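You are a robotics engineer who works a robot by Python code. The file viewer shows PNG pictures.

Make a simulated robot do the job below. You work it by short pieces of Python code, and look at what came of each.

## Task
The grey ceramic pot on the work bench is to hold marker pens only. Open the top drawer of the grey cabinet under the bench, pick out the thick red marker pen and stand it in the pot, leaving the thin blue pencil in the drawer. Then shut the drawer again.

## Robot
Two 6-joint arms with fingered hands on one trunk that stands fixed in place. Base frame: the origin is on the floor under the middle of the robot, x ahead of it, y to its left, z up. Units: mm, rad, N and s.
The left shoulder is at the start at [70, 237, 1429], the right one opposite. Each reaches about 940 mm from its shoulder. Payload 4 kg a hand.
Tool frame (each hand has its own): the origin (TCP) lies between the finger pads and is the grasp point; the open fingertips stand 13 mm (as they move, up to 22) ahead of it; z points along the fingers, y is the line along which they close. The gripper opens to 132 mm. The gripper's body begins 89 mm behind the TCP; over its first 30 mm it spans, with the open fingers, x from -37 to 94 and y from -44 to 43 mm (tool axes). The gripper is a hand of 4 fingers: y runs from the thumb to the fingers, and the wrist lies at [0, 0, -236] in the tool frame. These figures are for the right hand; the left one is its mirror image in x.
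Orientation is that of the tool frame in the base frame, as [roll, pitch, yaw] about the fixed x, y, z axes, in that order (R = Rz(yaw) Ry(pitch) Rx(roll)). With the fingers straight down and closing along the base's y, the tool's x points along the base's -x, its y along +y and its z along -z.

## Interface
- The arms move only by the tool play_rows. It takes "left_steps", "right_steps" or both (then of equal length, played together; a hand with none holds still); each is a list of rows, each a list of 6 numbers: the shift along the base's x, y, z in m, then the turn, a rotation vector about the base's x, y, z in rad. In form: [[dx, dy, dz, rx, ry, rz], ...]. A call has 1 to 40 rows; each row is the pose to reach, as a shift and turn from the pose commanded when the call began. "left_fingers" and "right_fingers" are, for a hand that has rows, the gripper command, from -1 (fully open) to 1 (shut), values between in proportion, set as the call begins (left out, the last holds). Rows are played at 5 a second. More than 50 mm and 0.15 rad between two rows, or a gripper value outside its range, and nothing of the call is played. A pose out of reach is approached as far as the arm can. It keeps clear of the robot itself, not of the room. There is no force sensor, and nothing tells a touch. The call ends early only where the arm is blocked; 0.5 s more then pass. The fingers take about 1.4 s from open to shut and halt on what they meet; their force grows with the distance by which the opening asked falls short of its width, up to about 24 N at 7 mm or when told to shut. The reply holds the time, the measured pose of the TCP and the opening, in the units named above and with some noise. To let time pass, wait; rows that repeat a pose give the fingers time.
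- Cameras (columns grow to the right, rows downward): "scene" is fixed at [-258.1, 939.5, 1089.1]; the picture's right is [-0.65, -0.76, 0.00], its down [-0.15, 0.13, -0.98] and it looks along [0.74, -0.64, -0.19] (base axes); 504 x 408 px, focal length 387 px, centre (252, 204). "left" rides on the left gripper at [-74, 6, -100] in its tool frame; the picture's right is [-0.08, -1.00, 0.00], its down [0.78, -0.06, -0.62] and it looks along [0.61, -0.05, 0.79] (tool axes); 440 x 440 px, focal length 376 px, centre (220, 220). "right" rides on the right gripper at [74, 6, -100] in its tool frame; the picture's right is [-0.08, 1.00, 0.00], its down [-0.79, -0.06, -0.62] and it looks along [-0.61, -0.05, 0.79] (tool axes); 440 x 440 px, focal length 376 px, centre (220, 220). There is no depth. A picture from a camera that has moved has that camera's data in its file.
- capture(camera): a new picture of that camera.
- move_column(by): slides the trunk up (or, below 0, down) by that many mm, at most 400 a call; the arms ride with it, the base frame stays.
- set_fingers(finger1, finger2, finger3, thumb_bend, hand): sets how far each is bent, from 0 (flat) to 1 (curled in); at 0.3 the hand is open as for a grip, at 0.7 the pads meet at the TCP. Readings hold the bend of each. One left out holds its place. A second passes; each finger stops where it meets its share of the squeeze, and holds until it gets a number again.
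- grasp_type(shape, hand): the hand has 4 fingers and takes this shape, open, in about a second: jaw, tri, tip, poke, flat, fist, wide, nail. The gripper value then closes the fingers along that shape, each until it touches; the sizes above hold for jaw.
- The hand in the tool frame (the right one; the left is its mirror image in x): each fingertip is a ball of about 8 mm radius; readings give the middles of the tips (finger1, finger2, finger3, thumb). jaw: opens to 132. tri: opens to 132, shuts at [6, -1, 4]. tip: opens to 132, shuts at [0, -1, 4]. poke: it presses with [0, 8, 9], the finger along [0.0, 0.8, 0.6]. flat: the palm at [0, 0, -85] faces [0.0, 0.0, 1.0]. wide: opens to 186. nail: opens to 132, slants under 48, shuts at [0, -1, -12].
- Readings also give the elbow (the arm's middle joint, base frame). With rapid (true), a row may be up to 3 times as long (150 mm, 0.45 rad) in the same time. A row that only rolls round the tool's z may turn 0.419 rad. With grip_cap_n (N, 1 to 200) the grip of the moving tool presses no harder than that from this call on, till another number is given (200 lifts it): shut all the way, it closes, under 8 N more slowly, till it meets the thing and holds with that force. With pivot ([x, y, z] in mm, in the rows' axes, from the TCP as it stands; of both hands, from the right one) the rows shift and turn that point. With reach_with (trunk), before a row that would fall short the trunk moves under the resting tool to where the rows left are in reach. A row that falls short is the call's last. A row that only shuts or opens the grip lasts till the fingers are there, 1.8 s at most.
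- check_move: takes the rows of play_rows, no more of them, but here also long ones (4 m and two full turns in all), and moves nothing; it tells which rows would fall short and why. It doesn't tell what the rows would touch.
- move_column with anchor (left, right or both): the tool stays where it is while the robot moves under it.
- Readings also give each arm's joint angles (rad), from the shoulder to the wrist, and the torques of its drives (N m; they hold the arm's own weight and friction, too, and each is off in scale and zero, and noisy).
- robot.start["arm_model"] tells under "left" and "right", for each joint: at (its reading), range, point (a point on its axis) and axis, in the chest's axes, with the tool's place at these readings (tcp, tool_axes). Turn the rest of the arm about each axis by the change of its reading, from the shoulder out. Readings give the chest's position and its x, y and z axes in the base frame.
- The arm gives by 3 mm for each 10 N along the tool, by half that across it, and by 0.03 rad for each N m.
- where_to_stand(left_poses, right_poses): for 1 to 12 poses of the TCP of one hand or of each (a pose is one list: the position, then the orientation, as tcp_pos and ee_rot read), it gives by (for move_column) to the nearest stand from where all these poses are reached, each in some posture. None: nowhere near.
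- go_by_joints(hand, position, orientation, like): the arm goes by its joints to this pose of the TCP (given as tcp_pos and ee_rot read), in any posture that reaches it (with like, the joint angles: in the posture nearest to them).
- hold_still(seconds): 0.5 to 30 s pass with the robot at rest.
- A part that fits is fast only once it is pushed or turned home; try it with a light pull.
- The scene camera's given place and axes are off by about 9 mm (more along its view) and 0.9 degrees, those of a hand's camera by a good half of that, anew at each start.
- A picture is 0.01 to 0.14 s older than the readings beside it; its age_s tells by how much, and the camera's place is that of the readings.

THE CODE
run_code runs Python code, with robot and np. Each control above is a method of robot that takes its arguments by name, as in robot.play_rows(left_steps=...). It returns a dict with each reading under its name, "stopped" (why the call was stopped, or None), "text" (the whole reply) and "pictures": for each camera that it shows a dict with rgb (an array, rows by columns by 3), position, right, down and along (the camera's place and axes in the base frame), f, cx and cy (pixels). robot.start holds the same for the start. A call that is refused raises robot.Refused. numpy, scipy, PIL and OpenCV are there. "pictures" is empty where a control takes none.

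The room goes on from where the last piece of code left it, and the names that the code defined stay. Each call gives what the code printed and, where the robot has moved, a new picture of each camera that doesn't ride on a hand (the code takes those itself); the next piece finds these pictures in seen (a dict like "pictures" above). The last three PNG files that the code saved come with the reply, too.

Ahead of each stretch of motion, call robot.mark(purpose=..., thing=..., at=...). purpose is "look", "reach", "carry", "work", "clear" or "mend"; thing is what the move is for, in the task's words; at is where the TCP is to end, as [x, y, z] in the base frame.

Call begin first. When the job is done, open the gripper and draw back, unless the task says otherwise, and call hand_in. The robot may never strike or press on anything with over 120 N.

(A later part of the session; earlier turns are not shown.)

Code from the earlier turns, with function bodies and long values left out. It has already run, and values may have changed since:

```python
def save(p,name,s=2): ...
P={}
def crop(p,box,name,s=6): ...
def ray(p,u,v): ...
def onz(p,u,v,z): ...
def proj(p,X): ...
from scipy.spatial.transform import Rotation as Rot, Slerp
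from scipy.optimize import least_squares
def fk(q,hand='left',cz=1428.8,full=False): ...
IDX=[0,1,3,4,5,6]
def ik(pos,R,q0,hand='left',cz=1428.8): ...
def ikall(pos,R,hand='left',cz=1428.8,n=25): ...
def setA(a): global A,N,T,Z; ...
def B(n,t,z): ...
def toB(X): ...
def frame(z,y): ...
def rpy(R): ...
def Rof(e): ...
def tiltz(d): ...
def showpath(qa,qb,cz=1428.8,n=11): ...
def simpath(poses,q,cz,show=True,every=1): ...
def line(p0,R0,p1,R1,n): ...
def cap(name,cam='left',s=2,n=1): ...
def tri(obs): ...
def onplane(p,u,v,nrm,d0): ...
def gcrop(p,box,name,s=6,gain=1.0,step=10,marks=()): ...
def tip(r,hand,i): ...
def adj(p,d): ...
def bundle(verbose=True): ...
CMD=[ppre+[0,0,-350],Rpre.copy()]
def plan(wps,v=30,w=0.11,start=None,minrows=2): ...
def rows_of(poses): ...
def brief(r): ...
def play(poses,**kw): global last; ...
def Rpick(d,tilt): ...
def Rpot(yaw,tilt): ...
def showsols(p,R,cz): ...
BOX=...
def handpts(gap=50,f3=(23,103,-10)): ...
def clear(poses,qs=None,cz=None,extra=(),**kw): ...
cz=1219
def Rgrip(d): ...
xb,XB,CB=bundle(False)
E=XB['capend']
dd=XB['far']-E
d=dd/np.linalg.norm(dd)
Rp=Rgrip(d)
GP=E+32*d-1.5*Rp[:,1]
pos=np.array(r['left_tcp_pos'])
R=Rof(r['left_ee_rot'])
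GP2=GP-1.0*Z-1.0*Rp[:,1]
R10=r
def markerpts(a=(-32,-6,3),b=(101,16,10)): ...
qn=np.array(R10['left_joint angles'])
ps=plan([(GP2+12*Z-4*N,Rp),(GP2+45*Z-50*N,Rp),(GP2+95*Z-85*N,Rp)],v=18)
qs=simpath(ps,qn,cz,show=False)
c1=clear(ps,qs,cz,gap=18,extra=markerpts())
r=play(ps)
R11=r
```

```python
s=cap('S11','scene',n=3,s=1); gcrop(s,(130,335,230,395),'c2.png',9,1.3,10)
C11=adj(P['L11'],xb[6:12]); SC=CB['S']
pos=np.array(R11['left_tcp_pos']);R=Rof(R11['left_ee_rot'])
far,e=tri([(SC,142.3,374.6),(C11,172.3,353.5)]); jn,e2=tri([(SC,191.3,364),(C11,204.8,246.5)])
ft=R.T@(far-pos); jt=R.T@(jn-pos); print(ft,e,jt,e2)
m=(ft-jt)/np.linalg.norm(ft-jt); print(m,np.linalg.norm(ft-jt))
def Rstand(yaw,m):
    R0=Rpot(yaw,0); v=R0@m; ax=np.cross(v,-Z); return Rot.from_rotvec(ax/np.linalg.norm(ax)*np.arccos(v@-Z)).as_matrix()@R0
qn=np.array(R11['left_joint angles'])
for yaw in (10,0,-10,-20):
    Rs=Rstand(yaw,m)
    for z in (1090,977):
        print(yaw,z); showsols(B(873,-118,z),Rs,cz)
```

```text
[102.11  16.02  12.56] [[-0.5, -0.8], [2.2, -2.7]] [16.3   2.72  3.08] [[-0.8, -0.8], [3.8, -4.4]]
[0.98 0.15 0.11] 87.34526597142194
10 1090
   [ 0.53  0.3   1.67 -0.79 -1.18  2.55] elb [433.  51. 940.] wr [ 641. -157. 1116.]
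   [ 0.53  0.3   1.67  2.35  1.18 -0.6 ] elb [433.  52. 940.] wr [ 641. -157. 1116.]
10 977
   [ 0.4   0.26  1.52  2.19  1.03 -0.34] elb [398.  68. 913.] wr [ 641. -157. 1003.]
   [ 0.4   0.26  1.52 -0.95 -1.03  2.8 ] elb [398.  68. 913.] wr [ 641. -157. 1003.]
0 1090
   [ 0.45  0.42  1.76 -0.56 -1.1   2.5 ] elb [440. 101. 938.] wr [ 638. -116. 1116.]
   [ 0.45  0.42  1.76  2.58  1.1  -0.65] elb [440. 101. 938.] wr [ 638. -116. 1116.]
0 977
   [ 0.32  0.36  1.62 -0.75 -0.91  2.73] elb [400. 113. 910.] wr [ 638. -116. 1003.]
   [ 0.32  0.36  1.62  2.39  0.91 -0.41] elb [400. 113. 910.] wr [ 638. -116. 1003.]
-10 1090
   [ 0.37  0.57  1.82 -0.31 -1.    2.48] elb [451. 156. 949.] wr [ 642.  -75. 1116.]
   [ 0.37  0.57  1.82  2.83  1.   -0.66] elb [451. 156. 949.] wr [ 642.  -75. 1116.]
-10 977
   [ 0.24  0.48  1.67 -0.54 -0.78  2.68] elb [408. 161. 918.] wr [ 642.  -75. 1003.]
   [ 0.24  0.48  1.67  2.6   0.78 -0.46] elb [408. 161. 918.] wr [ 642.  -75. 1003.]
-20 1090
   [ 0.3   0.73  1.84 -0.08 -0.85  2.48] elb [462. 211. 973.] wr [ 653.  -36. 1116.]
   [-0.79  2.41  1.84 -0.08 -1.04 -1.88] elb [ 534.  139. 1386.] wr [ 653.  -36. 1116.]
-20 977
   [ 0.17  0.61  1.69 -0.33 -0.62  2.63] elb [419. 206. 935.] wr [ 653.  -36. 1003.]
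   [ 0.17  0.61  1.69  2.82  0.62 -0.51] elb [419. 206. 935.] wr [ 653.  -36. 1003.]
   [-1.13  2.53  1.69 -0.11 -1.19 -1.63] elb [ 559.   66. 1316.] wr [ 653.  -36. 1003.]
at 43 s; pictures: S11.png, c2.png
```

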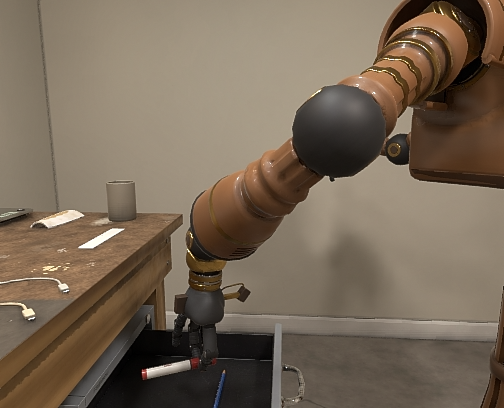

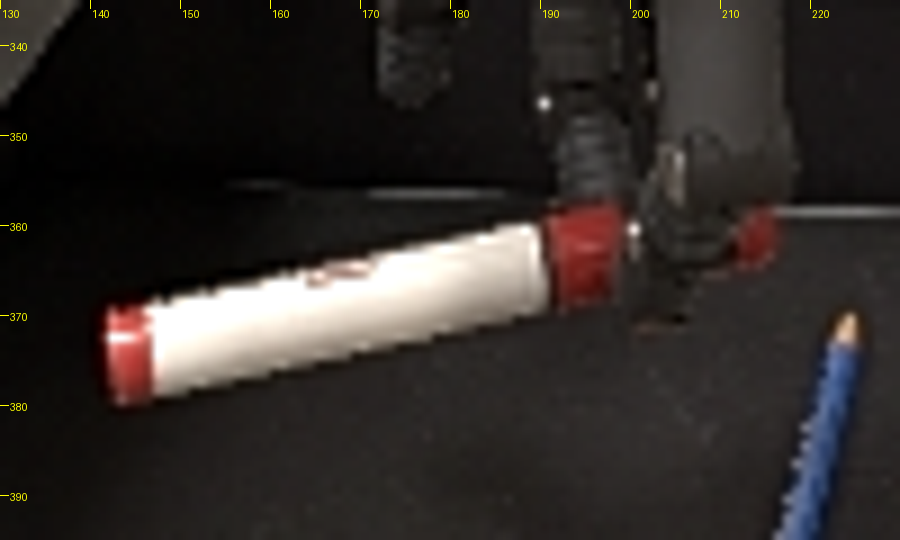

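```python
C11a=C11
def lenfit():
    a=ray(C11,239,133.5); j=ray(C11,204.8,246.5); b=ray(C11,172.3,353.5); c=C11['position']
    f=lambda x: np.r_[np.linalg.norm(a*x[0]-b*x[2])-133.7,(a*x[0]+(b*x[2]-a*x[0])*47.8/133.7-j*x[1])]
    x=least_squares(f,[110,140,210]).x; return [R.T@(c+v*k-pos) for v,k in zip((a,j,b),x)]
print(lenfit())
ft=np.array([101,17,13.]); m=np.array([.98,.165,.10]); m/=np.linalg.norm(m)
Rs=Rstand(-5,m)
POT=XB['pottop'].copy()
HOV=POT+30*Z-Rs@ft; print(toB(HOV))
MK=markerpts(ft-134*m,ft)
Rl=CMD[1]
rv=Rot.from_matrix(Rs@Rl.T).as_rotvec(); print(np.linalg.norm(rv),toB(rv))
Rmid=frame(B(np.cos(np.radians(40)),0.15,-np.sin(np.radians(40))),B(-.6,-.2,-.7))
def orient(s,long):
    v=rv if not long else rv/np.linalg.norm(rv)*(np.linalg.norm(rv)-2*np.pi)
    return Rot.from_rotvec(v*s).as_matrix()@Rl
for long in (0,1):
    wps=[(B(612,120,780),orient(.25,long)),(B(625,50,930),orient(.5,long)),(B(715,-40,1065),orient(.75,long)),(HOV,Rs)]
    ps=plan(wps,v=35,w=.125); print(long,len(ps))
    qs=simpath(ps,qn,cz,every=4); print(clear(ps,qs,cz,gap=18,extra=MK))
```

```text
[array([-31.31,  -3.05,  -5.62]), array([15.64,  4.04, -0.17]), array([100.01,  16.84,   9.65])]
[ 870.2  -117.11 1088.78]
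2.7665084161804194 [-1.95 -0.26  1.94]
0 25
0 [617. 171. 664.] [-0.63  1.19  1.74  1.01 -0.95  0.03] dq 0.05 e 0.000 elb [ 413.  392. 1093.] wr [595. 175. 899.]
2 [613. 156. 698.] [-0.94  1.57  1.81  1.15 -0.5   0.43] dq 0.25 e 0.044 elb [ 482.  359. 1194.] wr [590. 183. 921.]
3 [613. 147. 719.] [-0.92  1.57  1.82  1.15 -0.46  0.54] dq 0.10 e 0.107 elb [ 483.  359. 1194.] wr [590. 177. 924.]
4 [612. 138. 740.] [-0.91  1.57  1.84  1.1  -0.42  0.68] dq 0.14 e 0.168 elb [ 483.  359. 1195.] wr [588. 170. 929.]
5 [612. 128. 763.] [-0.9   1.57  1.87  0.97 -0.38  0.9 ] dq 0.22 e 0.226 elb [ 483.  359. 1195.] wr [583. 161. 933.]
6 [612. 117. 786.] [-0.89  1.57  1.91  0.72 -0.36  1.24] dq 0.34 e 0.280 elb [ 483.  358. 1195.] wr [571. 150. 937.]
7 [612. 106. 811.] [-0.89  1.57  2.    0.36 -0.42  1.69] dq 0.44 e 0.328 elb [ 483.  358. 1195.] wr [549. 134. 944.]
8 [611.  93. 837.] [-0.89  1.57  2.1   0.07 -0.56  2.05] dq 0.37 e 0.364 elb [ 483.  359. 1195.] wr [518. 117. 954.]
9 [612.  80. 864.] [-0.89  1.57  2.21 -0.09 -0.72  2.29] dq 0.23 e 0.385 elb [ 483.  358. 1195.] wr [488. 101. 968.]
10 [615.  67. 891.] [-0.86  1.57  2.3  -0.16 -0.86  2.43] dq 0.15 e 0.394 elb [ 484.  358. 1195.] wr [466.  87. 986.]
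11 [621.  55. 917.] [-0.82  1.57  2.36 -0.2  -0.97  2.54] dq 0.11 e 0.392 elb [ 484.  357. 1196.] wr [ 454.   75. 1004.]
12 [630.  45. 943.] [-0.77  1.57  2.41 -0.2  -1.05  2.63] dq 0.09 e 0.384 elb [ 485.  357. 1198.] wr [ 450.   64. 1022.]
13 [643.  32. 971.] [-0.67  1.57  2.43 -0.15 -1.11  2.69] dq 0.10 e 0.366 elb [ 487.  355. 1200.] wr [ 454.   50. 1047.]
14 [ 658.   17. 1000.] [-0.56  1.57  2.44 -0.08 -1.15  2.73] dq 0.12 e 0.335 elb [ 488.  354. 1203.] wr [ 464.   36. 1074.]
15 [ 675.   -0. 1027.] [-0.45  1.57  2.43 -0.01 -1.17  2.77] dq 0.11 e 0.289 elb [ 489.  353. 1206.] wr [ 478.   27. 1099.]
16 [ 693.  -18. 1049.] [-0.37  1.57  2.41  0.02 -1.16  2.83] dq 0.08 e 0.228 elb [ 490.  352. 1208.] wr [ 493.   21. 1117.]
17 [ 711.  -36. 1063.] [-0.33  1.57  2.37  0.01 -1.15  2.92] dq 0.09 e 0.155 elb [ 490.  351. 1209.] wr [ 507.   19. 1126.]
18 [ 729.  -53. 1070.] [-0.3   1.55  2.33 -0.02 -1.12  3.  ] dq 0.08 e 0.075 elb [ 489.  353. 1204.] wr [ 522.   20. 1128.]
20 [ 778.  -81. 1081.] [ 0.04  0.95  2.19 -0.09 -1.14  2.54] dq 0.44 e 0.000 elb [ 450.  297. 1012.] wr [ 557.   -9. 1125.]
24 [ 870. -117. 1089.] [ 0.4   0.49  1.81 -0.45 -1.05  2.51] dq 0.04 e 0.000 elb [443. 130. 940.] wr [ 636.  -95. 1112.]
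{'front': (102, 0, 29), 'handle': (132, 0, 29), 'wallR': (120, 0, 23), 'wallL': (65, 0, 36), 'rail': (57, 0, 36), 'apron': (49, 6, 23), 'top': (23, 6, 23), 'pot': (20, 22, 36)}
1 31
0 [617. 171. 663.] [-0.58  1.14  1.74  0.96 -1.03 -0.02] dq 0.04 e 0.000 elb [ 407.  389. 1078.] wr [597. 167. 898.]
4 [612. 145. 722.] [-0.31  0.94  1.87  0.64 -1.66 -0.33] dq 0.17 e 0.000 elb [ 396.  349. 1009.] wr [590.  73. 946.]
7 [612. 122. 775.] [-0.16  0.75  1.95  0.29 -2.01 -0.73] dq 0.13 e 0.043 elb [381. 300. 956.] wr [571.  15. 974.]
8 [612. 114. 794.] [-0.18  0.75  1.99  0.21 -2.01 -0.85] dq 0.11 e 0.113 elb [377. 302. 955.] wr [561.  13. 978.]
9 [612. 104. 814.] [-0.14  0.6   1.98 -0.08 -2.01 -1.09] dq 0.30 e 0.176 elb [351. 269. 922.] wr [545. -10. 964.]
10 [611.  94. 835.] [-0.07  0.34  1.97 -0.56 -2.01 -1.43] dq 0.48 e 0.193 elb [306. 197. 880.] wr [518. -62. 955.]
11 [612.  83. 857.] [-0.03  0.23  1.99 -0.8  -2.01 -1.67] dq 0.23 e 0.173 elb [288. 162. 869.] wr [502. -88. 969.]
12 [613.  73. 878.] [ 0.01  0.17  2.02 -0.94 -2.01 -1.87] dq 0.20 e 0.135 elb [283. 137. 866.] wr [ 495. -103.  988.]
13 [616.  63. 899.] [ 0.05  0.14  2.04 -1.04 -2.01 -2.05] dq 0.18 e 0.085 elb [286. 119. 866.] wr [ 494. -113. 1008.]
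14 [621.  54. 920.] [ 0.09  0.13  2.06 -1.1  -2.01 -2.21] dq 0.16 e 0.031 elb [295. 108. 868.] wr [ 497. -119. 1027.]
16 [639.  36. 962.] [ 0.14  0.1   2.08 -1.21 -1.89 -2.5 ] dq 0.14 e 0.000 elb [297.  86. 870.] wr [ 495. -129. 1051.]
20 [ 690.  -15. 1046.] [ 0.24  0.05  2.09 -1.25 -1.59 -2.98] dq 0.11 e 0.000 elb [312.  51. 879.] wr [ 498. -145. 1091.]
21 [ 704.  -29. 1059.] [ 0.24  0.07  2.05 -1.24 -1.5  -3.  ] dq 0.09 e 0.054 elb [316.  54. 880.] wr [ 506. -148. 1081.]
22 [ 719.  -43. 1066.] [ 0.23  0.09  2.01 -1.23 -1.4  -3.  ] dq 0.10 e 0.111 elb [319.  62. 879.] wr [ 515. -148. 1066.]
23 [ 735.  -56. 1072.] [ 0.22  0.13  1.96 -1.21 -1.31 -3.  ] dq 0.09 e 0.162 elb [325.  73. 879.] wr [ 526. -145. 1050.]
24 [ 753.  -68. 1076.] [ 0.21  0.18  1.92 -1.18 -1.21 -3.  ] dq 0.09 e 0.211 elb [336.  89. 881.] wr [ 541. -138. 1036.]
25 [ 774.  -79. 1081.] [ 0.2   0.25  1.88 -1.14 -1.12 -3.  ] dq 0.10 e 0.256 elb [350. 109. 885.] wr [ 559. -125. 1023.]
26 [ 796.  -89. 1084.] [ 0.19  0.33  1.84 -1.08 -1.01 -3.  ] dq 0.10 e 0.297 elb [366. 133. 893.] wr [ 580. -107. 1013.]
27 [ 820.  -98. 1087.] [ 0.19  0.42  1.79 -1.03 -0.9  -3.  ] dq 0.11 e 0.334 elb [384. 156. 903.] wr [ 603.  -87. 1005.]
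28 [ 845. -108. 1088.] [ 0.2   0.48  1.71 -1.02 -0.78 -3.  ] dq 0.13 e 0.368 elb [399. 169. 914.] wr [629. -71. 997.]
29 [ 864. -115. 1089.] [ 0.24  0.5   1.63 -1.05 -0.67 -3.  ] dq 0.10 e 0.391 elb [411. 165. 920.] wr [653. -68. 991.]
30 [ 870. -117. 1089.] [ 0.25  0.5   1.59 -1.07 -0.64 -3.  ] dq 0.04 e 0.397 elb [415. 162. 923.] wr [661. -67. 989.]
{'front': (102, 0, 29), 'handle': (131, 0, 29), 'wallR': (102, 4, 23), 'wallL': (68, 0, 36), 'rail': (55, 0, 36), 'apron': (41, 5, 36), 'top': (28, 10, 36), 'pot': (20, 28, 36)}
at 43 s; pictures: none, as the robot has not moved
```

```python
qa,_=ik(CMD[0],CMD[1],qn,cz=cz); qb,_=ik(HOV,Rs,[.4,.49,0,1.81,-.45,-1.05,2.51],cz=cz)
sv=np.linspace(0,1,25)
def qpath(x,sv=sv):
    c=np.zeros((2,7)); c[:,IDX]=x.reshape(2,6)
    return [qa+(qb-qa)*s+c[0]*np.sin(np.pi*s)+c[1]*np.sin(2*np.pi*s) for s in sv]
HP=handpts(gap=18,f3=(23,85,0))+MK; HC=np.array([h[0] for h in HP]); HR=np.array([h[1] for h in HP]); MB=np.array([N,T,Z])
def mind(p,R,keys=('apron','top','rail','front')):
    b=(p+HC@R.T)@MB.T
    return min((np.linalg.norm(np.maximum(0,np.maximum(np.array(BOX[k][0])-b,b-np.array(BOX[k][1]))),axis=1)-HR).min() for k in keys)
def cost(x):
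    qs=qpath(x); F=[fk(q,cz=cz) for q in qs]; ps_=np.array([f[0] for f in F]); Q=np.array(qs)
    rr=[(Rot.from_matrix(F[i+1][1]@F[i][1].T)).magnitude()/.12 for i in range(len(F)-1)]
    return np.r_[np.ravel(np.diff(ps_,axis=0))/30,np.ravel(np.diff(Q,axis=0))/.2,rr,[max(0,55-mind(*f))/5 for f in F],[max(0,q[1]-1.2)*20 for q in qs],[max(0,q[3]-2.3)*20 for q in qs],[max(0,q[5]+.5)*20 for q in qs]]
sol=least_squares(cost,np.zeros(12),max_nfev=25); xs=sol.x
n=28; k=np.arange(n)+.5; vel=np.minimum(1,np.minimum(k,n-k)/2.5); ss=np.cumsum(vel)/vel.sum()
qs=qpath(xs,ss); ps=[fk(q,cz=cz) for q in qs]
prev=(CMD[0],CMD[1])
for i,((p_,R_),q) in enumerate(zip(ps,qs)):
    print(i,toB(p_).round(),q[IDX],'step %.0f %.3f'%(np.linalg.norm(p_-prev[0]),Rot.from_matrix(R_@prev[1].T).magnitude()),'foot',toB(p_+R_@ft).round(),round(mind(p_,R_))); prev=(p_,R_)
print(clear(ps,qs,cz,gap=18,extra=MK))
```

```text
0 [616. 167. 660.] [-0.59  1.14  1.74  0.97 -1.    0.01] step 6 0.017 foot [710. 209. 656.] 58
1 [611. 151. 665.] [-0.58  1.13  1.77  0.94 -1.01  0.09] step 17 0.053 foot [704. 197. 661.] 64
2 [604. 126. 675.] [-0.57  1.11  1.83  0.9  -1.03  0.22] step 29 0.089 foot [693. 178. 670.] 73
3 [598. 100. 686.] [-0.55  1.09  1.89  0.86 -1.05  0.35] step 29 0.091 foot [683. 159. 680.] 79
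4 [592.  75. 699.] [-0.53  1.07  1.95  0.81 -1.07  0.48] step 29 0.092 foot [672. 140. 691.] 85
5 [588.  51. 714.] [-0.51  1.05  2.01  0.77 -1.09  0.6 ] step 29 0.094 foot [663. 121. 704.] 88
6 [585.  28. 730.] [-0.48  1.03  2.06  0.72 -1.11  0.72] step 29 0.095 foot [655. 103. 717.] 86
7 [583.   6. 748.] [-0.45  1.    2.11  0.68 -1.14  0.83] step 29 0.097 foot [648.  85. 732.] 77
8 [584. -15. 767.] [-0.42  0.97  2.16  0.63 -1.16  0.93] step 29 0.099 foot [642.  67. 748.] 70
9 [586. -35. 788.] [-0.38  0.94  2.2   0.58 -1.19  1.03] step 29 0.102 foot [639.  50. 764.] 62
10 [591. -53. 810.] [-0.34  0.9   2.24  0.53 -1.22  1.12] step 29 0.106 foot [638.  34. 782.] 58
11 [598. -70. 833.] [-0.3   0.87  2.27  0.48 -1.24  1.21] step 29 0.109 foot [639.  19. 799.] 53
12 [607. -84. 857.] [-0.25  0.83  2.29  0.42 -1.27  1.29] step 29 0.113 foot [642.   5. 817.] 55
13 [618. -97. 880.] [-0.21  0.8   2.31  0.37 -1.29  1.37] step 29 0.117 foot [647.  -8. 835.] 64
14 [ 631. -107.  904.] [-0.16  0.76  2.32  0.31 -1.3   1.45] step 29 0.120 foot [654. -21. 852.] 76
15 [ 646. -115.  927.] [-0.1   0.72  2.31  0.25 -1.32  1.53] step 29 0.123 foot [663. -32. 868.] 67
16 [ 663. -121.  949.] [-0.05  0.69  2.3   0.19 -1.32  1.61] step 28 0.126 foot [674. -42. 883.] 60
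17 [ 681. -126.  969.] [-0.    0.66  2.29  0.13 -1.32  1.69] step 28 0.128 foot [687. -52. 897.] 55
18 [ 701. -129.  989.] [ 0.05  0.63  2.26  0.07 -1.32  1.77] step 28 0.128 foot [702. -62. 910.] 54
19 [ 722. -130. 1007.] [ 0.1   0.6   2.22  0.   -1.3   1.85] step 27 0.128 foot [720. -71. 922.] 57
20 [ 743. -130. 1023.] [ 0.14  0.58  2.18 -0.06 -1.28  1.94] step 27 0.126 foot [739. -79. 933.] 65
21 [ 766. -129. 1037.] [ 0.19  0.56  2.12 -0.13 -1.25  2.03] step 27 0.124 foot [760. -87. 943.] 75
22 [ 788. -127. 1050.] [ 0.24  0.54  2.07 -0.19 -1.22  2.13] step 26 0.120 foot [782. -94. 953.] 85
23 [ 811. -124. 1062.] [ 0.28  0.53  2.   -0.26 -1.18  2.22] step 25 0.115 foot [ 806. -101.  961.] 93
24 [ 833. -121. 1072.] [ 0.32  0.51  1.93 -0.33 -1.13  2.32] step 25 0.109 foot [ 830. -107.  970.] 102
25 [ 854. -119. 1082.] [ 0.37  0.5   1.86 -0.39 -1.08  2.43] step 23 0.102 foot [ 854. -113.  979.] 111
26 [ 866. -117. 1087.] [ 0.39  0.49  1.82 -0.43 -1.06  2.49] step 13 0.058 foot [ 868. -116.  984.] 116
27 [ 870. -117. 1089.] [ 0.4   0.49  1.81 -0.45 -1.05  2.51] step 4 0.019 foot [ 873. -117.  986.] 118
{'front': (96, 3, 29), 'handle': (129, 1, 29), 'wallR': (92, 4, 5), 'wallL': (67, 0, 36), 'rail': (58, 0, 36), 'apron': (68, 0, 36), 'top': (46, 10, 23), 'pot': (7, 24, 36)}
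at 43 s; pictures: none, as the robot has not moved
```

```python
HOV=POT+38*Z-Rs@ft-4*N
qb,_=ik(HOV,Rs,qb,cz=cz)
cost0=cost
def cost2(x):
    F=[fk(q,cz=cz) for q in qpath(x)]
    return np.r_[cost0(x),[max(0,28-mind(*f,keys=('pot',)))/2 for f in F]]
xs=least_squares(cost2,xs,max_nfev=20).x
qs=qpath(xs,ss); ps=[fk(q,cz=cz) for q in qs]; ps[-1]=(HOV,Rs)
st=[(np.linalg.norm(b[0]-a[0]),Rot.from_matrix(b[1]@a[1].T).magnitude()) for a,b in zip([tuple(CMD)]+ps[:-1],ps)]
c1=clear(ps,qs,cz,gap=18,extra=MK); print(np.max(st,0),c1)
ck=robot.check_move(left_steps=rows_of(ps))['text']; print(ck)
assert 'every row is in reach' in ck and min(v[0] for v in c1.values())>20 and np.max(st,0)[1]<.148
r=play(ps)
p=cap('L12',n=3); R12=r
s=cap('S12','scene',n=3,s=1); gcrop(s,(80,100,220,235),'c2.png',7,1.2,10)
```

```text
[32.11  0.13] {'front': (98, 2, 29), 'handle': (130, 0, 29), 'wallR': (103, 4, 5), 'wallL': (68, 0, 36), 'rail': (58, 0, 36), 'apron': (67, 0, 36), 'top': (46, 9, 23), 'pot': (27, 23, 36)}
every row is in reach
left fingertips at the last pose, as now bent (base frame): [[692.0, 544.0, 1117.0], [690.0, 543.0, 1093.0], [651.0, 584.0, 1061.0], [709.0, 518.0, 1099.0]]
t 48.5 stopped None tcpB [ 868.8 -118.8 1095.5] errB [ 2.6 -1.7 -1.3] roterr [0.001, -0.001, 0.003] gap 15.4
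 q [0.41, 0.487, 0.0, 1.824, -0.442, -1.066, 2.491] tau [18.43, 10.11, 0.23, 6.59, -0.66, 0.94, -0.05] chest 1219.0 bend [0.68, 0.66, 0.27, 0.65] tips [[-23.6, 12.5, 4.7], [0.1, 15.0, 4.6], [22.8, 76.1, 4.3], [0.4, -17.1, 2.2]]
at 49 s; pictures: scene, L12.png, S12.png, c2.png
```

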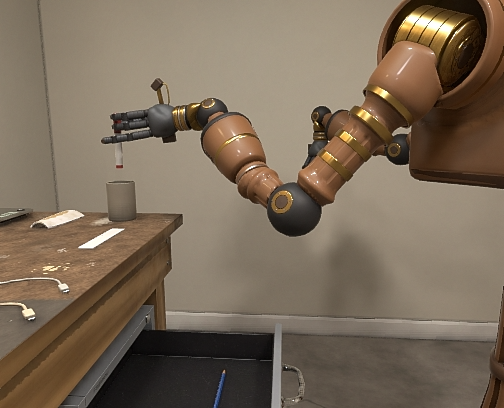

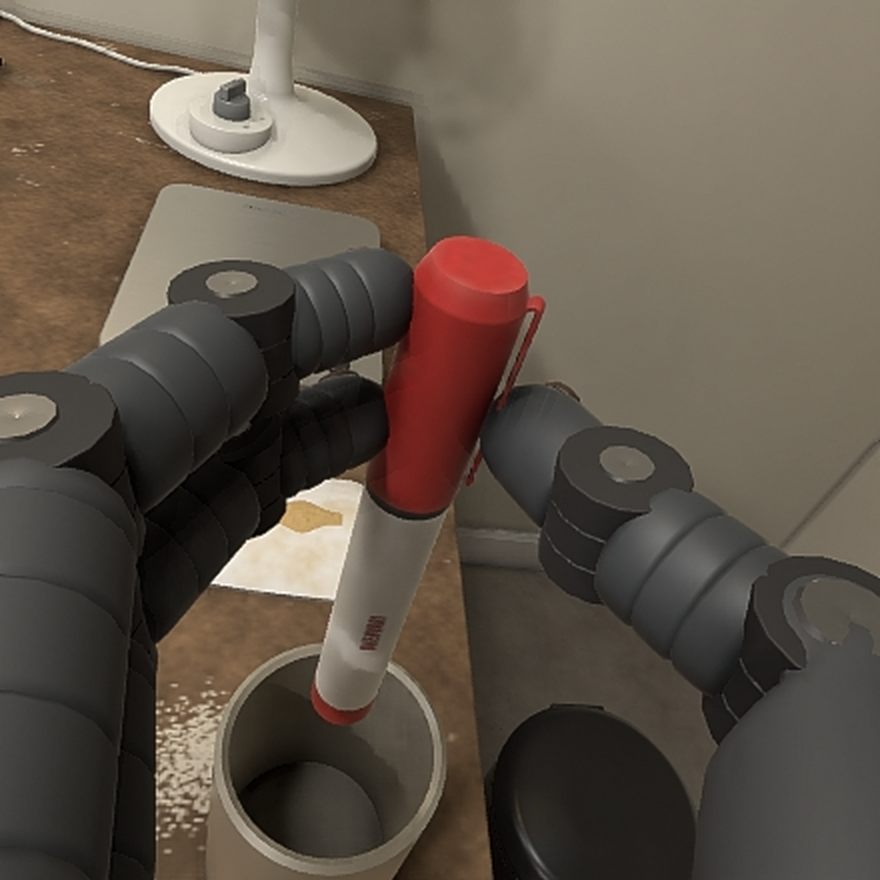

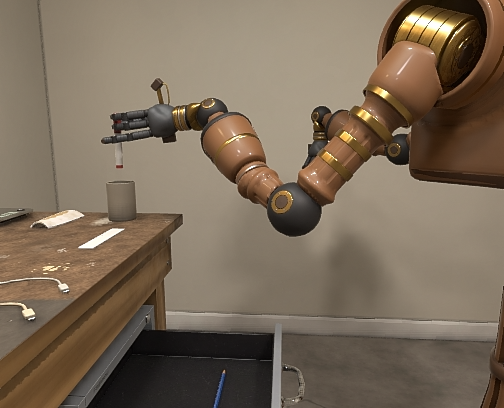

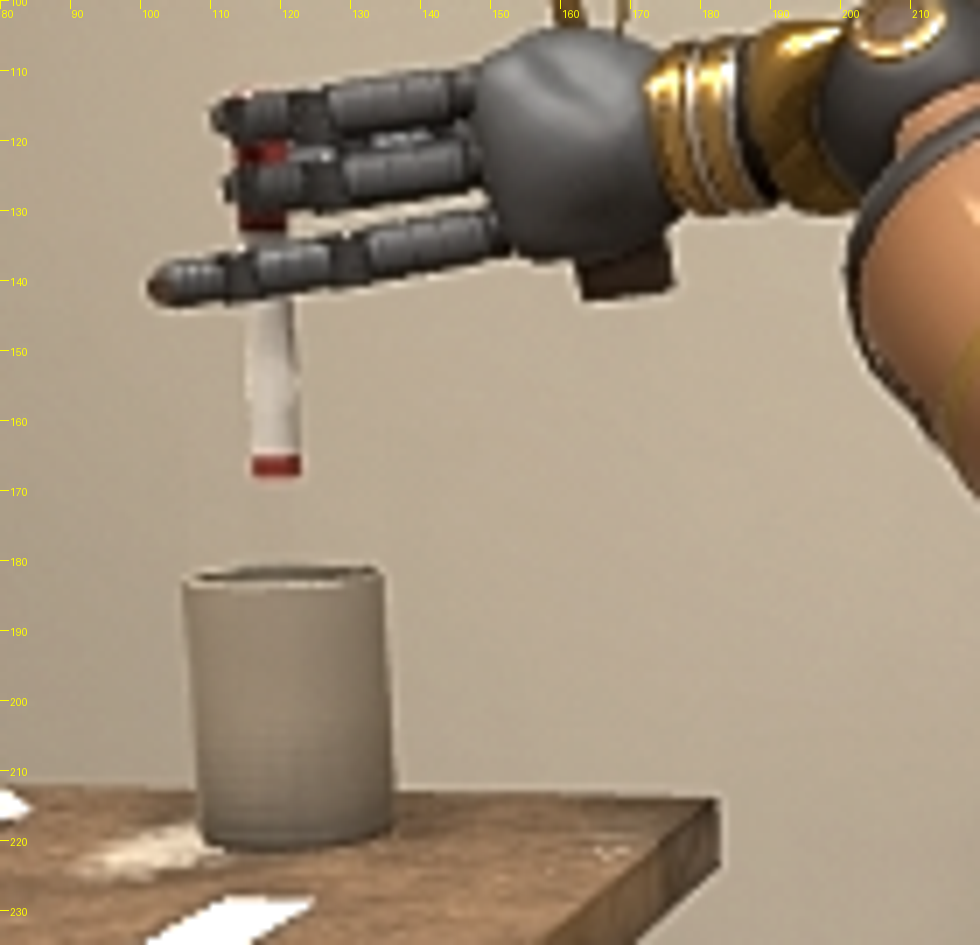

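```python
C12=adj(P['L12'],xb[6:12])
rim=[(107,381),(112,405),(130,427),(160,438),(190,431),(214,408),(223.5,378),(216,350),(200,331),(150,323),(130,333),(114,353)]
pts_=np.array([toB(onz(C12,*uv,955.6))[:2] for uv in rim])
fit=least_squares(lambda x:np.linalg.norm(pts_-x[:2],axis=1)-x[2],[873,-118,34]); print(fit.x,fit.fun)
pos=np.array(R12['left_tcp_pos']);R=Rof(R12['left_ee_rot'])
foot,e=tri([(SC,119.4,167.8),(C12,171.5,352)]); print(toB(foot),e,R.T@(foot-pos))
for i in range(4): print(i,toB(tip(R12,'left',i)),toB(tip(R12,'left',i)-foot))
bot=[(124,393),(140,383),(157,380.5),(176,386),(189,402),(192,418)]
for z in (862,866,870):
    b=np.array([toB(onz(C12,*uv,z))[:2] for uv in bot]); print(z,(np.linalg.norm(b-fit.x[:2],axis=1)).round(1))
inner=[(114,381),(217,380),(162,430)]
print([np.linalg.norm(toB(onz(C12,*uv,955.6))[:2]-fit.x[:2]).round(1) for uv in inner])
```

```text
[ 878.52 -121.22   34.96] [-0.12  0.4   0.57  0.44 -0.37 -0.91 -0.02  0.18  0.84 -0.14 -0.27 -0.61]
[ 874.5  -118.46  990.58] [[0.0, -0.0], [-0.0, -0.1]] [102.26  18.1   15.98]
0 [ 877.08 -103.27 1116.13] [  2.58  15.19 125.54]
1 [ 874.49 -104.51 1092.47] [ -0.    13.95 101.88]
2 [ 876.23  -47.94 1060.13] [ 1.73 70.52 69.55]
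3 [ 869.67 -135.9  1097.71] [ -4.83 -17.44 107.13]
862 [31.9 33.  34.2 36.  35.4 33.6]
866 [30.8 31.5 32.5 34.3 34.1 32.7]
870 [29.9 30.1 30.8 32.6 32.8 31.8]
[np.float64(31.0), np.float64(30.8), np.float64(31.5)]
at 49 s; pictures: none, as the robot has not moved
```

```python
ft=R.T@(foot-pos)
Rs2=Rot.from_rotvec(T*np.radians(5)).as_matrix()@Rs; print(toB(Rs2[:,2]))
PC=B(877.5,-120.5,955.6)
DOWN=PC-5*N+(872.5-955.6)*Z-Rs2@ft+B(-1.5,1,0.5)
print(toB(DOWN))
qn=np.array(R12['left_joint angles'])
ps=plan([(DOWN+22*Z,Rs2)],v=22); ps+=[(DOWN+z*Z,Rs2) for z in (14,7,2.5,0)]
ps=[((CMD[0]+(DOWN-CMD[0])*s),Slerp([0,1],Rot.from_matrix([Rs,Rs2]))(min(1,s*1.3)).as_matrix()) for s in (.04,.15,.31,.48,.64,.77,.87,.94,.98,1)]
simpath(ps,qn,cz,every=9)
robot.mark(purpose='carry',thing='red marker pen',at=DOWN.round().tolist())
r=play(ps)
p=cap('L13',n=2); R13=r
s=cap('S13','scene',n=3,s=1); gcrop(s,(80,130,220,235),'c2.png',7,1.2,10)
```

```text
[ 0.98 -0.1  -0.19]
[ 874.6  -119.85  978.01]
0 [ 867. -117. 1092.] [ 0.4   0.49  1.82 -0.44 -1.06  2.5 ] dq 0.01 e 0.000 elb [443. 130. 940.] wr [ 632.  -95. 1117.]
9 [ 875. -120.  978.] [ 0.31  0.43  1.66 -0.52 -0.92  2.63] dq 0.00 e 0.000 elb [412. 133. 918.] wr [ 643.  -97. 1022.]
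t 51.4 stopped None tcpB [ 874.1 -120.9  977.3] errB [-0.5 -1.  -0.7] roterr [-0.005, -0.001, 0.003] gap 15.4
 q [0.311, 0.424, 0.0, 1.663, -0.525, -0.923, 2.632] tau [18.35, 10.55, 0.17, 7.53, -0.52, 0.68, -0.1] chest 1219.0 bend [0.68, 0.66, 0.27, 0.65] tips [[-23.6, 12.5, 4.7], [0.1, 15.0, 4.6], [22.8, 76.1, 4.3], [0.4, -17.1, 2.2]]
at 51 s; pictures: scene, L13.png, S13.png, c2.png
```

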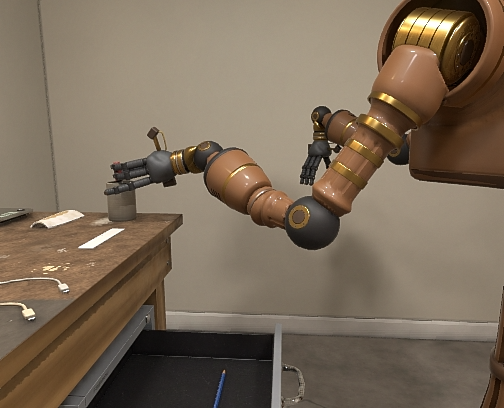

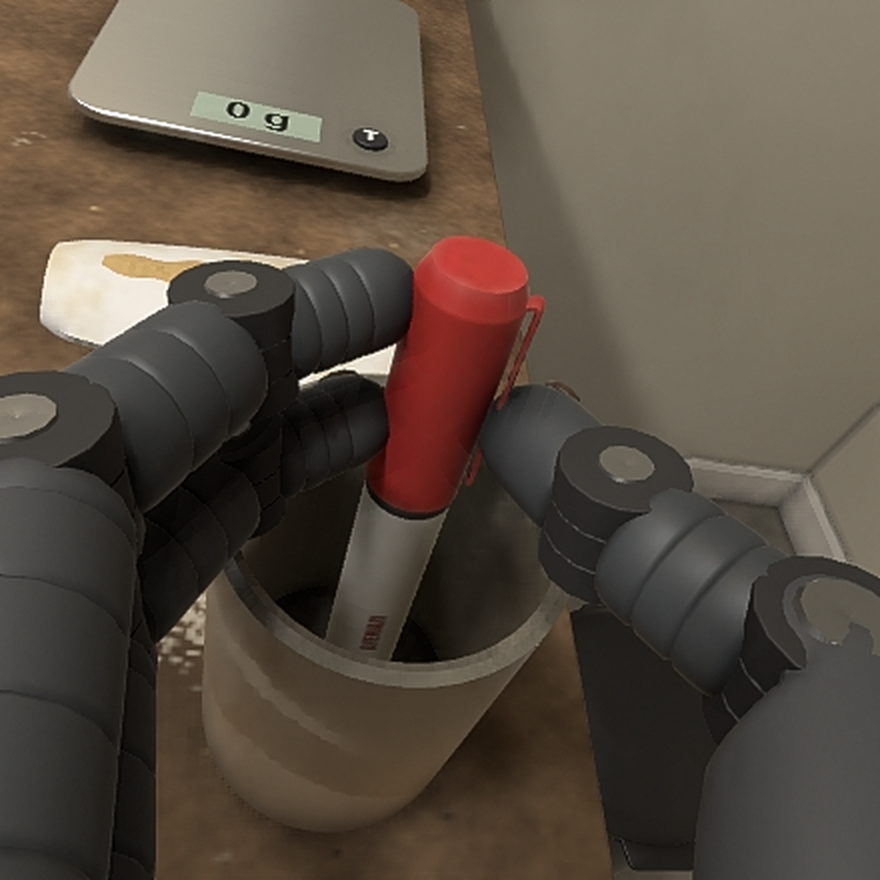

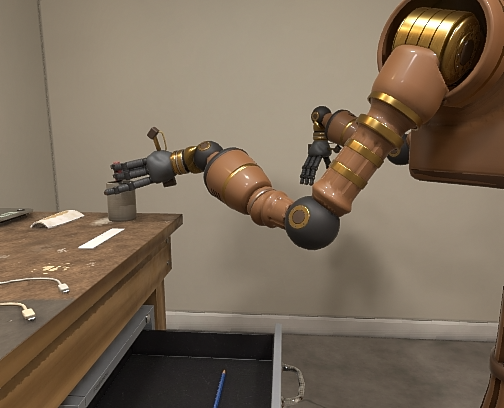

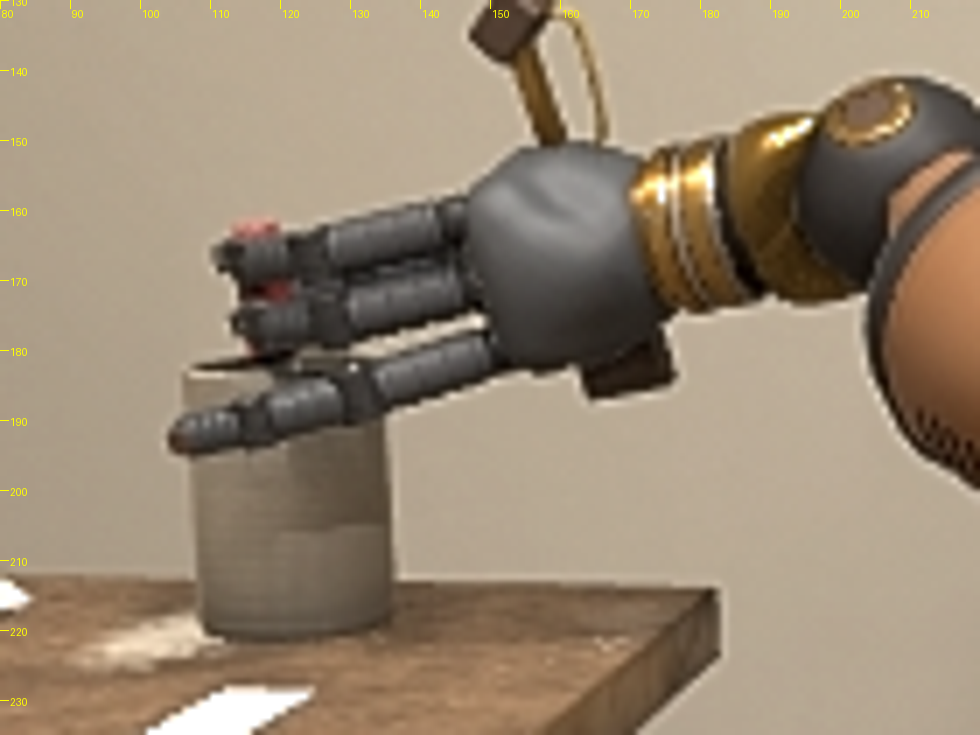

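```python
UP=DOWN+50*Z-45*N
robot.mark(purpose='clear',thing='red marker pen',at=UP.round().tolist())
ps=[(DOWN,Rs2),(DOWN+1*Z,Rs2),(DOWN+2*Z,Rs2),(DOWN+4*Z,Rs2),(DOWN+9*Z,Rs2),(DOWN+20*Z-4*N,Rs2),(DOWN+34*Z-15*N,Rs2),(DOWN+45*Z-32*N,Rs2),(UP,Rs2)]
r=play(ps,left_fingers=-0.1)
p=cap('L14',n=2); R14=r
s=cap('S14','scene',n=3,s=1); gcrop(s,(80,120,220,235),'c2.png',7,1.2,10)
```

```text
t 54.9 stopped None tcpB [ 828.9 -121.3 1027.8] errB [-0.7 -1.4 -0.2] roterr [-0.004, -0.0, 0.002] gap 71.7
 q [0.281, 0.426, 0.0, 1.888, -0.473, -1.103, 2.532] tau [16.83, 8.98, 0.19, 6.65, -0.71, 0.96, 0.0] chest 1219.0 bend [0.48, 0.48, 0.01, 0.48] tips [[-22.6, 44.4, 4.9], [0.4, 44.1, 5.0], [22.4, 101.9, -11.6], [-0.2, -45.0, 2.9]]
at 55 s; pictures: scene, L14.png, S14.png, c2.png
```

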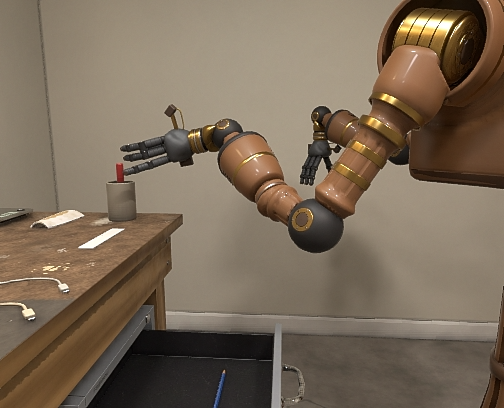

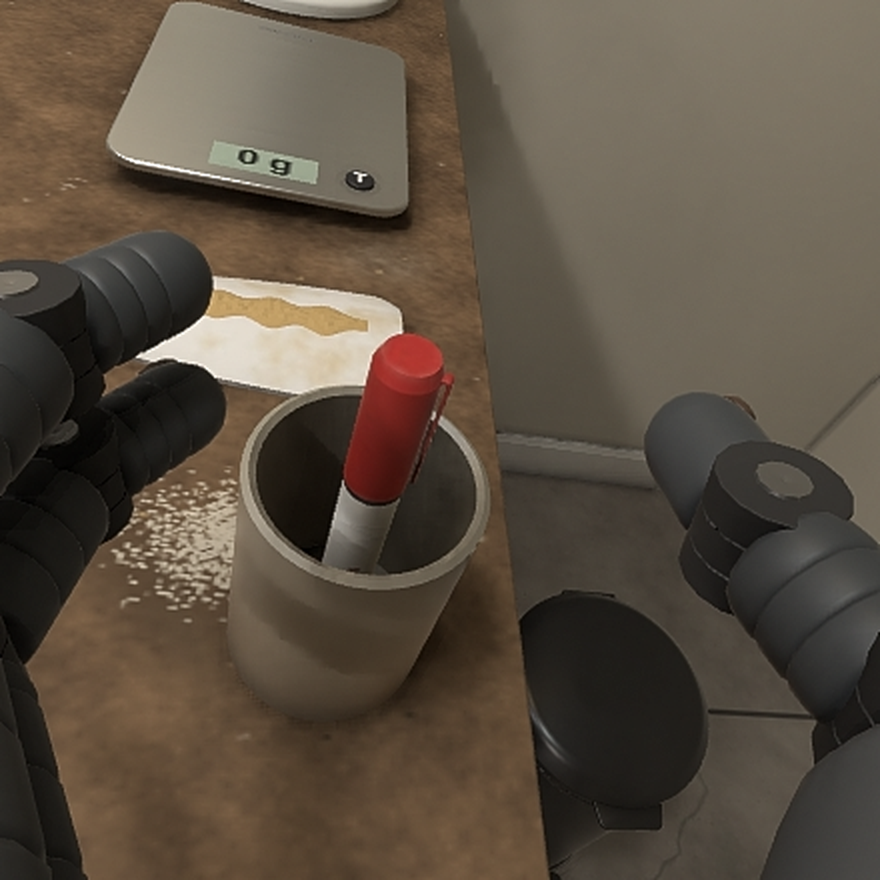

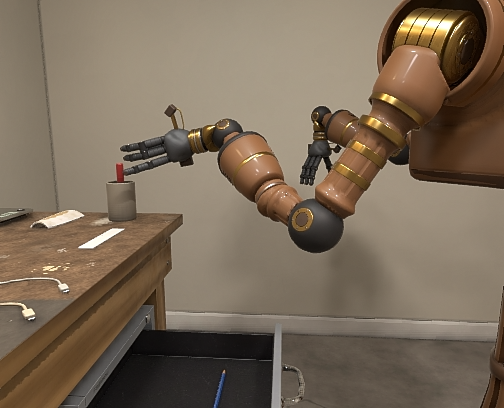

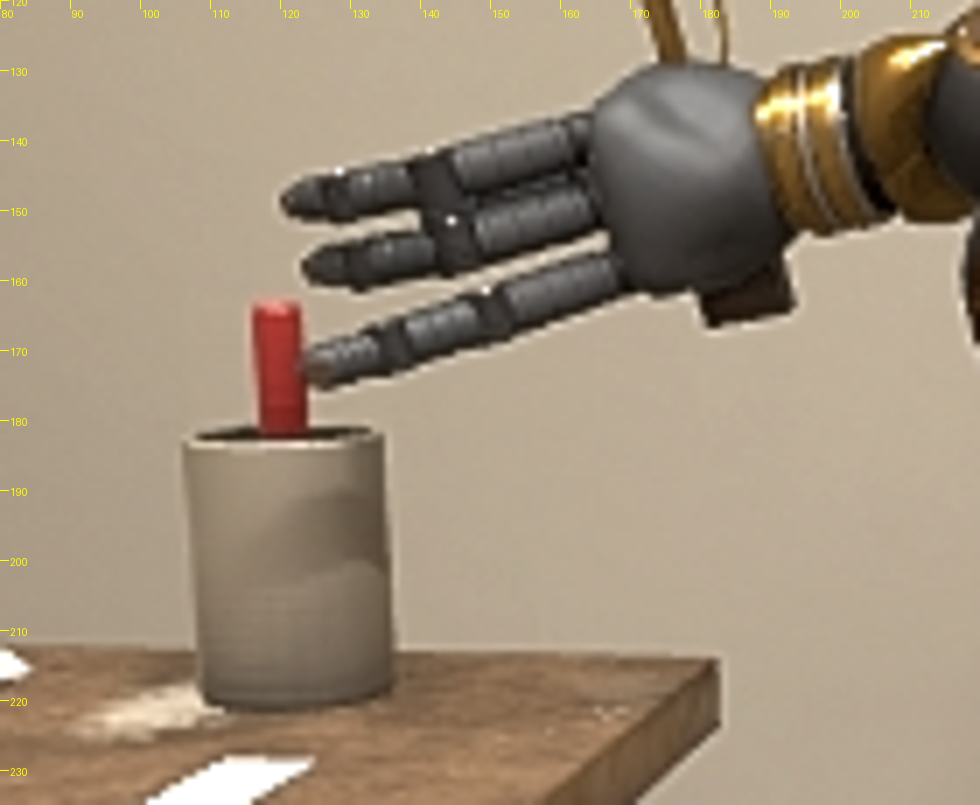

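```python
qn=np.array(R14['left_joint angles'])
for t0 in (25,238):
  for tilt in (25,35):
    Rq=frame(tiltz(tilt),Z); print(t0,tilt)
    q,e=ik(B(425,t0,592),Rq,[-.9,.2,0,1.7,-1.5,-.7,2.1],cz=cz)
    simpath([(B(n_,t0,592),Rq) for n_ in (425,510,600,690,765)],q,cz)
```

```text
25 25
0 [425.  25. 592.] [-0.66 -0.18  1.59 -1.83 -0.69  2.07] dq 0.00 e 0.000 elb [ 34. 208. 922.] wr [211.  25. 692.]
1 [510.  25. 592.] [-0.53 -0.03  1.56 -1.55 -0.7   1.91] dq 0.28 e 0.000 elb [100. 221. 895.] wr [296.  25. 692.]
2 [600.  25. 592.] [-0.38  0.13  1.47 -1.32 -0.69  1.81] dq 0.22 e 0.000 elb [176. 223. 877.] wr [386.  25. 692.]
3 [690.  25. 592.] [-0.21  0.25  1.3  -1.19 -0.64  1.78] dq 0.17 e 0.000 elb [249. 209. 873.] wr [476.  25. 692.]
4 [765.  25. 592.] [-0.03  0.32  1.09 -1.16 -0.55  1.8 ] dq 0.21 e 0.000 elb [310. 183. 878.] wr [551.  25. 692.]
25 35
0 [425.  25. 592.] [-0.69 -0.17  1.73 -1.39 -0.63  1.66] dq 0.00 e 0.000 elb [ 31. 219. 928.] wr [231.  25. 728.]
1 [510.  25. 592.] [-0.55  0.01  1.69 -1.11 -0.7   1.53] dq 0.29 e 0.000 elb [105. 235. 898.] wr [316.  25. 728.]
2 [600.  25. 592.] [-0.39  0.18  1.59 -0.89 -0.73  1.46] dq 0.22 e 0.000 elb [186. 238. 881.] wr [406.  25. 728.]
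3 [690.  25. 592.] [-0.22  0.3   1.41 -0.73 -0.68  1.41] dq 0.18 e 0.000 elb [261. 224. 878.] wr [496.  25. 728.]
4 [765.  25. 592.] [-0.04  0.37  1.2  -0.65 -0.6   1.37] dq 0.21 e 0.000 elb [319. 198. 884.] wr [571.  25. 727.]
238 25
0 [425. 238. 592.] [-0.94  0.21  1.56 -1.77 -0.77  2.5 ] dq 0.00 e 0.000 elb [ 81. 357. 986.] wr [211. 238. 692.]
1 [510. 238. 592.] [-0.83  0.36  1.54 -1.54 -0.73  2.4 ] dq 0.23 e 0.000 elb [144. 368. 971.] wr [296. 238. 692.]
2 [600. 238. 592.] [-0.7   0.49  1.44 -1.37 -0.67  2.34] dq 0.17 e 0.000 elb [209. 365. 957.] wr [386. 238. 692.]
3 [690. 238. 592.] [-0.52  0.58  1.27 -1.29 -0.56  2.33] dq 0.18 e 0.000 elb [269. 344. 944.] wr [476. 238. 692.]
4 [765. 238. 592.] [-0.33  0.62  1.06 -1.34 -0.43  2.38] dq 0.22 e 0.000 elb [318. 311. 933.] wr [551. 238. 692.]
238 35
0 [425. 238. 592.] [-1.    0.28  1.71 -1.4  -0.66  2.23] dq 0.00 e 0.000 elb [  94.  382. 1007.] wr [231. 238. 728.]
1 [510. 238. 592.] [-0.89  0.45  1.67 -1.15 -0.66  2.13] dq 0.25 e 0.000 elb [163. 393. 993.] wr [316. 238. 728.]
2 [600. 238. 592.] [-0.75  0.59  1.57 -0.95 -0.61  2.05] dq 0.20 e 0.000 elb [230. 388. 981.] wr [406. 238. 728.]
3 [690. 238. 592.] [-0.57  0.68  1.39 -0.79 -0.51  1.96] dq 0.18 e 0.000 elb [286. 365. 967.] wr [496. 238. 728.]
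4 [765. 238. 592.] [-0.37  0.7   1.17 -0.69 -0.37  1.83] dq 0.22 e 0.000 elb [330. 331. 952.] wr [571. 238. 728.]
at 55 s; pictures: none, as the robot has not moved
```

```python
Rq=frame(tiltz(25),Z); PRE=B(425,27,590)
qa,_=ik(CMD[0],CMD[1],qn,cz=cz); qb,_=ik(PRE,Rq,[-.66,-.18,0,1.59,-1.83,-.69,2.07],cz=cz)
HP=handpts(gap=40,f3=(23,28,5)); HC=np.array([h[0] for h in HP]); HR=np.array([h[1] for h in HP])
BOX['marker']=((860,-135,950),(890,-105,1005))
def cost3(x):
    qs=qpath(x); F=[fk(q,cz=cz,full=True) for q in qs]; ps_=np.array([f[0] for f in F]); Q=np.array(qs)
    rr=[(Rot.from_matrix(F[i+1][1]@F[i][1].T)).magnitude()/.12 for i in range(len(F)-1)]
    need=np.minimum(55,18+250*(1-sv))
    return np.r_[np.ravel(np.diff(ps_,axis=0))/30,np.ravel(np.diff(Q,axis=0))/.2,rr,
      [max(0,nd-mind(f[0],f[1],keys=('apron','top','rail','front','handle','wallR')))/3 for f,nd in zip(F,need)],
      [max(0,220-np.linalg.norm(f[2][5][:2]))/5 for f in F],[max(0,q[3]-2.3)*20 for q in qs],[max(0,q[5]+.5)*20 for q in qs]]
xs=least_squares(cost3,np.zeros(12),max_nfev=30).x
n=22; k=np.arange(n)+.5; vel=np.minimum(1,np.minimum(k,n-k)/2.5); ss=np.cumsum(vel)/vel.sum()
qs=qpath(xs,ss); ps=[fk(q,cz=cz) for q in qs]; ps[-1]=(PRE,Rq)
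st=[(np.linalg.norm(b[0]-a[0]),Rot.from_matrix(b[1]@a[1].T).magnitude()) for a,b in zip([tuple(CMD)]+ps[:-1],ps)]
for (p_,R_),q in list(zip(ps,qs))[::2]: print(toB(p_).round(),q[IDX],round(mind(p_,R_,keys=('apron','top','rail','front','handle','wallR'))),fk(q,cz=cz,full=True)[2][5].round())
c1=clear(ps,qs,cz,gap=20,f3=(23,18,5)); print(np.max(st,0),c1, clear(ps[:6],qs[:6],cz,gap=132,f3=(23,74,5)))
print(robot.check_move(left_steps=rows_of(ps+line(PRE,Rq,B(765,27,590),Rq,8)))['text'])
```

```text
[ 828. -120. 1024.] [ 0.27  0.41  1.88 -0.51 -1.08  2.53] 127 [ 493.  351. 1065.]
[ 809. -120.  989.] [ 0.19  0.3   1.84 -0.77 -0.99  2.51] 96 [ 486.  325. 1013.]
[ 763. -120.  952.] [ 0.06  0.18  1.84 -1.09 -0.87  2.5 ] 66 [456. 288. 952.]
[ 695. -107.  929.] [-0.12  0.06  1.92 -1.43 -0.77  2.52] 62 [396. 253. 905.]
[616. -76. 927.] [-0.36 -0.03  2.06 -1.74 -0.69  2.57] 120 [314. 229. 884.]
[546. -36. 940.] [-0.61 -0.11  2.21 -2.01 -0.63  2.61] 188 [232. 217. 887.]
[498.  -2. 947.] [-0.82 -0.16  2.32 -2.2  -0.6   2.63] 235 [168. 213. 897.]
[472.  18. 919.] [-0.93 -0.19  2.31 -2.26 -0.6   2.58] 228 [131. 209. 887.]
[457.  26. 839.] [-0.93 -0.19  2.17 -2.2  -0.62  2.46] 155 [117. 199. 841.]
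[444.  27. 714.] [-0.82 -0.19  1.89 -2.03 -0.65  2.28] 45 [119. 184. 765.]
[428.  27. 603.] [-0.68 -0.18  1.62 -1.86 -0.69  2.1 ] 12 [129. 170. 698.]
[70.17  0.15] {'front': (16, 20, 23), 'handle': (13, 21, 23), 'wallR': (35, 20, 5), 'wallL': (218, 21, 22), 'rail': (260, 6, 23), 'apron': (86, 5, 23), 'top': (54, 5, 23), 'pot': (19, 2, 23), 'marker': (21, 0, 11)} {'front': (206, 5, 31), 'handle': (236, 3, 33), 'wallR': (233, 5, 31), 'wallL': (274, 2, 33), 'rail': (272, 5, 22), 'apron': (83, 5, 17), 'top': (48, 5, 17), 'pot': (35, 1, 23), 'marker': (52, 0, 23)}
left hand would fall short: row 15, 17, 18, 19, 20, 21, 22 (row 15: the arm would meet the robot's body; short by 21.0 mm and 0.07 rad; another posture of the arm reaches the last pose; with reach_with the robot looks for a place from which the rows are in reach)
left fingertips at the last pose, as now bent (base frame): [[556.0, 558.0, 628.0], [540.0, 575.0, 628.0], [530.0, 597.0, 687.0], [512.0, 547.0, 548.0]]
at 55 s; pictures: scene
```

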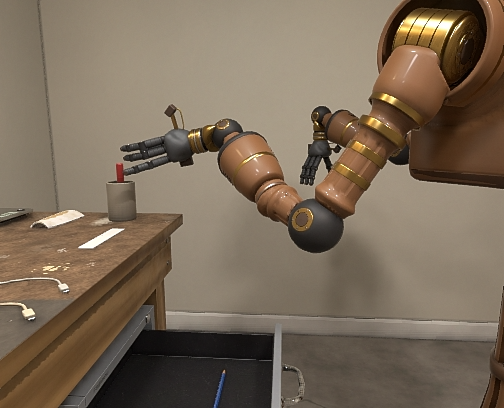

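```python
Rq=frame(tiltz(28),Z); TT=236; PRE=B(425,TT,590)
sl=Slerp([0,1],Rot.from_matrix([CMD[1],Rq]))
wps=[(B(690,-30,975),sl(.25).as_matrix()),(B(530,115,830),sl(.6).as_matrix()),(B(432,208,680),sl(.9).as_matrix()),(PRE,Rq)]
ps=plan(wps,v=38,w=.12); print(len(ps))
qs=simpath(ps,qn,cz,every=2)
print(clear(ps,qs,cz,gap=20,f3=(23,18,5)), clear(ps[:7],qs[:7],cz,gap=132,f3=(23,74,5)))
pp=line(PRE,Rq,B(765,TT,590),Rq,8)
print(clear(pp,simpath(pp,qs[-1],cz,show=False),cz,gap=2,f3=(23,9,5)))
print(robot.check_move(left_steps=rows_of(ps+pp))['text'])
```

```text
22
0 [ 822. -115. 1026.] [ 0.25  0.43  1.91 -0.47 -1.11  2.52] dq 0.03 e 0.000 elb [402. 146. 912.] wr [ 591.  -92. 1071.]
2 [ 767.  -84. 1010.] [ 0.07  0.51  2.11 -0.44 -1.2   2.44] dq 0.11 e 0.000 elb [378. 206. 910.] wr [ 538.  -57. 1061.]
4 [710. -46. 986.] [-0.16  0.63  2.29 -0.44 -1.27  2.42] dq 0.12 e 0.000 elb [354. 279. 929.] wr [ 483.  -17. 1045.]
6 [660.  -4. 956.] [-0.43  0.8   2.41 -0.48 -1.31  2.5 ] dq 0.14 e 0.000 elb [344. 353. 978.] wr [ 436.   26. 1023.]
8 [613.  38. 918.] [-0.71  0.91  2.47 -0.6  -1.32  2.58] dq 0.14 e 0.000 elb [ 331.  403. 1031.] wr [391.  67. 993.]
10 [569.  79. 874.] [-0.93  0.85  2.46 -0.78 -1.24  2.56] dq 0.10 e 0.000 elb [ 285.  429. 1052.] wr [349. 106. 957.]
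12 [528. 117. 827.] [-1.06  0.68  2.39 -0.96 -1.1   2.47] dq 0.09 e 0.000 elb [ 214.  440. 1057.] wr [311. 141. 918.]
14 [487. 156. 778.] [-1.14  0.51  2.27 -1.14 -0.94  2.4 ] dq 0.10 e 0.000 elb [ 147.  434. 1061.] wr [272. 175. 875.]
15 [467. 174. 751.] [-1.15  0.42  2.19 -1.24 -0.87  2.38] dq 0.10 e 0.007 elb [ 117.  424. 1058.] wr [254. 188. 850.]
16 [450. 191. 722.] [-1.15  0.36  2.1  -1.34 -0.82  2.37] dq 0.10 e 0.004 elb [  96.  415. 1054.] wr [238. 202. 825.]
18 [428. 214. 661.] [-1.09  0.26  1.89 -1.51 -0.75  2.36] dq 0.11 e 0.000 elb [  75.  390. 1031.] wr [218. 220. 769.]
20 [425. 234. 599.] [-0.97  0.23  1.64 -1.65 -0.73  2.42] dq 0.11 e 0.000 elb [ 81. 367. 996.] wr [216. 235. 710.]
21 [425. 236. 590.] [-0.95  0.22  1.61 -1.67 -0.73  2.43] dq 0.04 e 0.000 elb [ 83. 363. 991.] wr [216. 236. 701.]
{'front': (17, 20, 5), 'handle': (16, 21, 5), 'wallR': (201, 21, 28), 'wallL': (35, 21, 23), 'rail': (280, 10, 23), 'apron': (135, 4, 23), 'top': (99, 5, 23), 'pot': (38, 0, 23), 'marker': (28, 0, 11)} {'front': (222, 0, 33), 'handle': (256, 1, 33), 'wallR': (286, 0, 33), 'wallL': (259, 2, 33), 'rail': (292, 6, 17), 'apron': (141, 4, 23), 'top': (105, 5, 17), 'pot': (44, 0, 23), 'marker': (59, 0, 23)}
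{'front': (-36, 2, 24), 'handle': (17, 0, 5), 'wallR': (148, 3, 28), 'wallL': (-2, 3, 24), 'rail': (14, 7, 22), 'apron': (59, 7, 2), 'top': (153, 7, 24), 'pot': (338, 7, 28), 'marker': (419, 7, 28)}
every row is in reach
left fingertips at the last pose, as now bent (base frame): [[410.0, 708.0, 626.0], [394.0, 724.0, 626.0], [386.0, 749.0, 685.0], [363.0, 693.0, 549.0]]
at 55 s; pictures: scene
```

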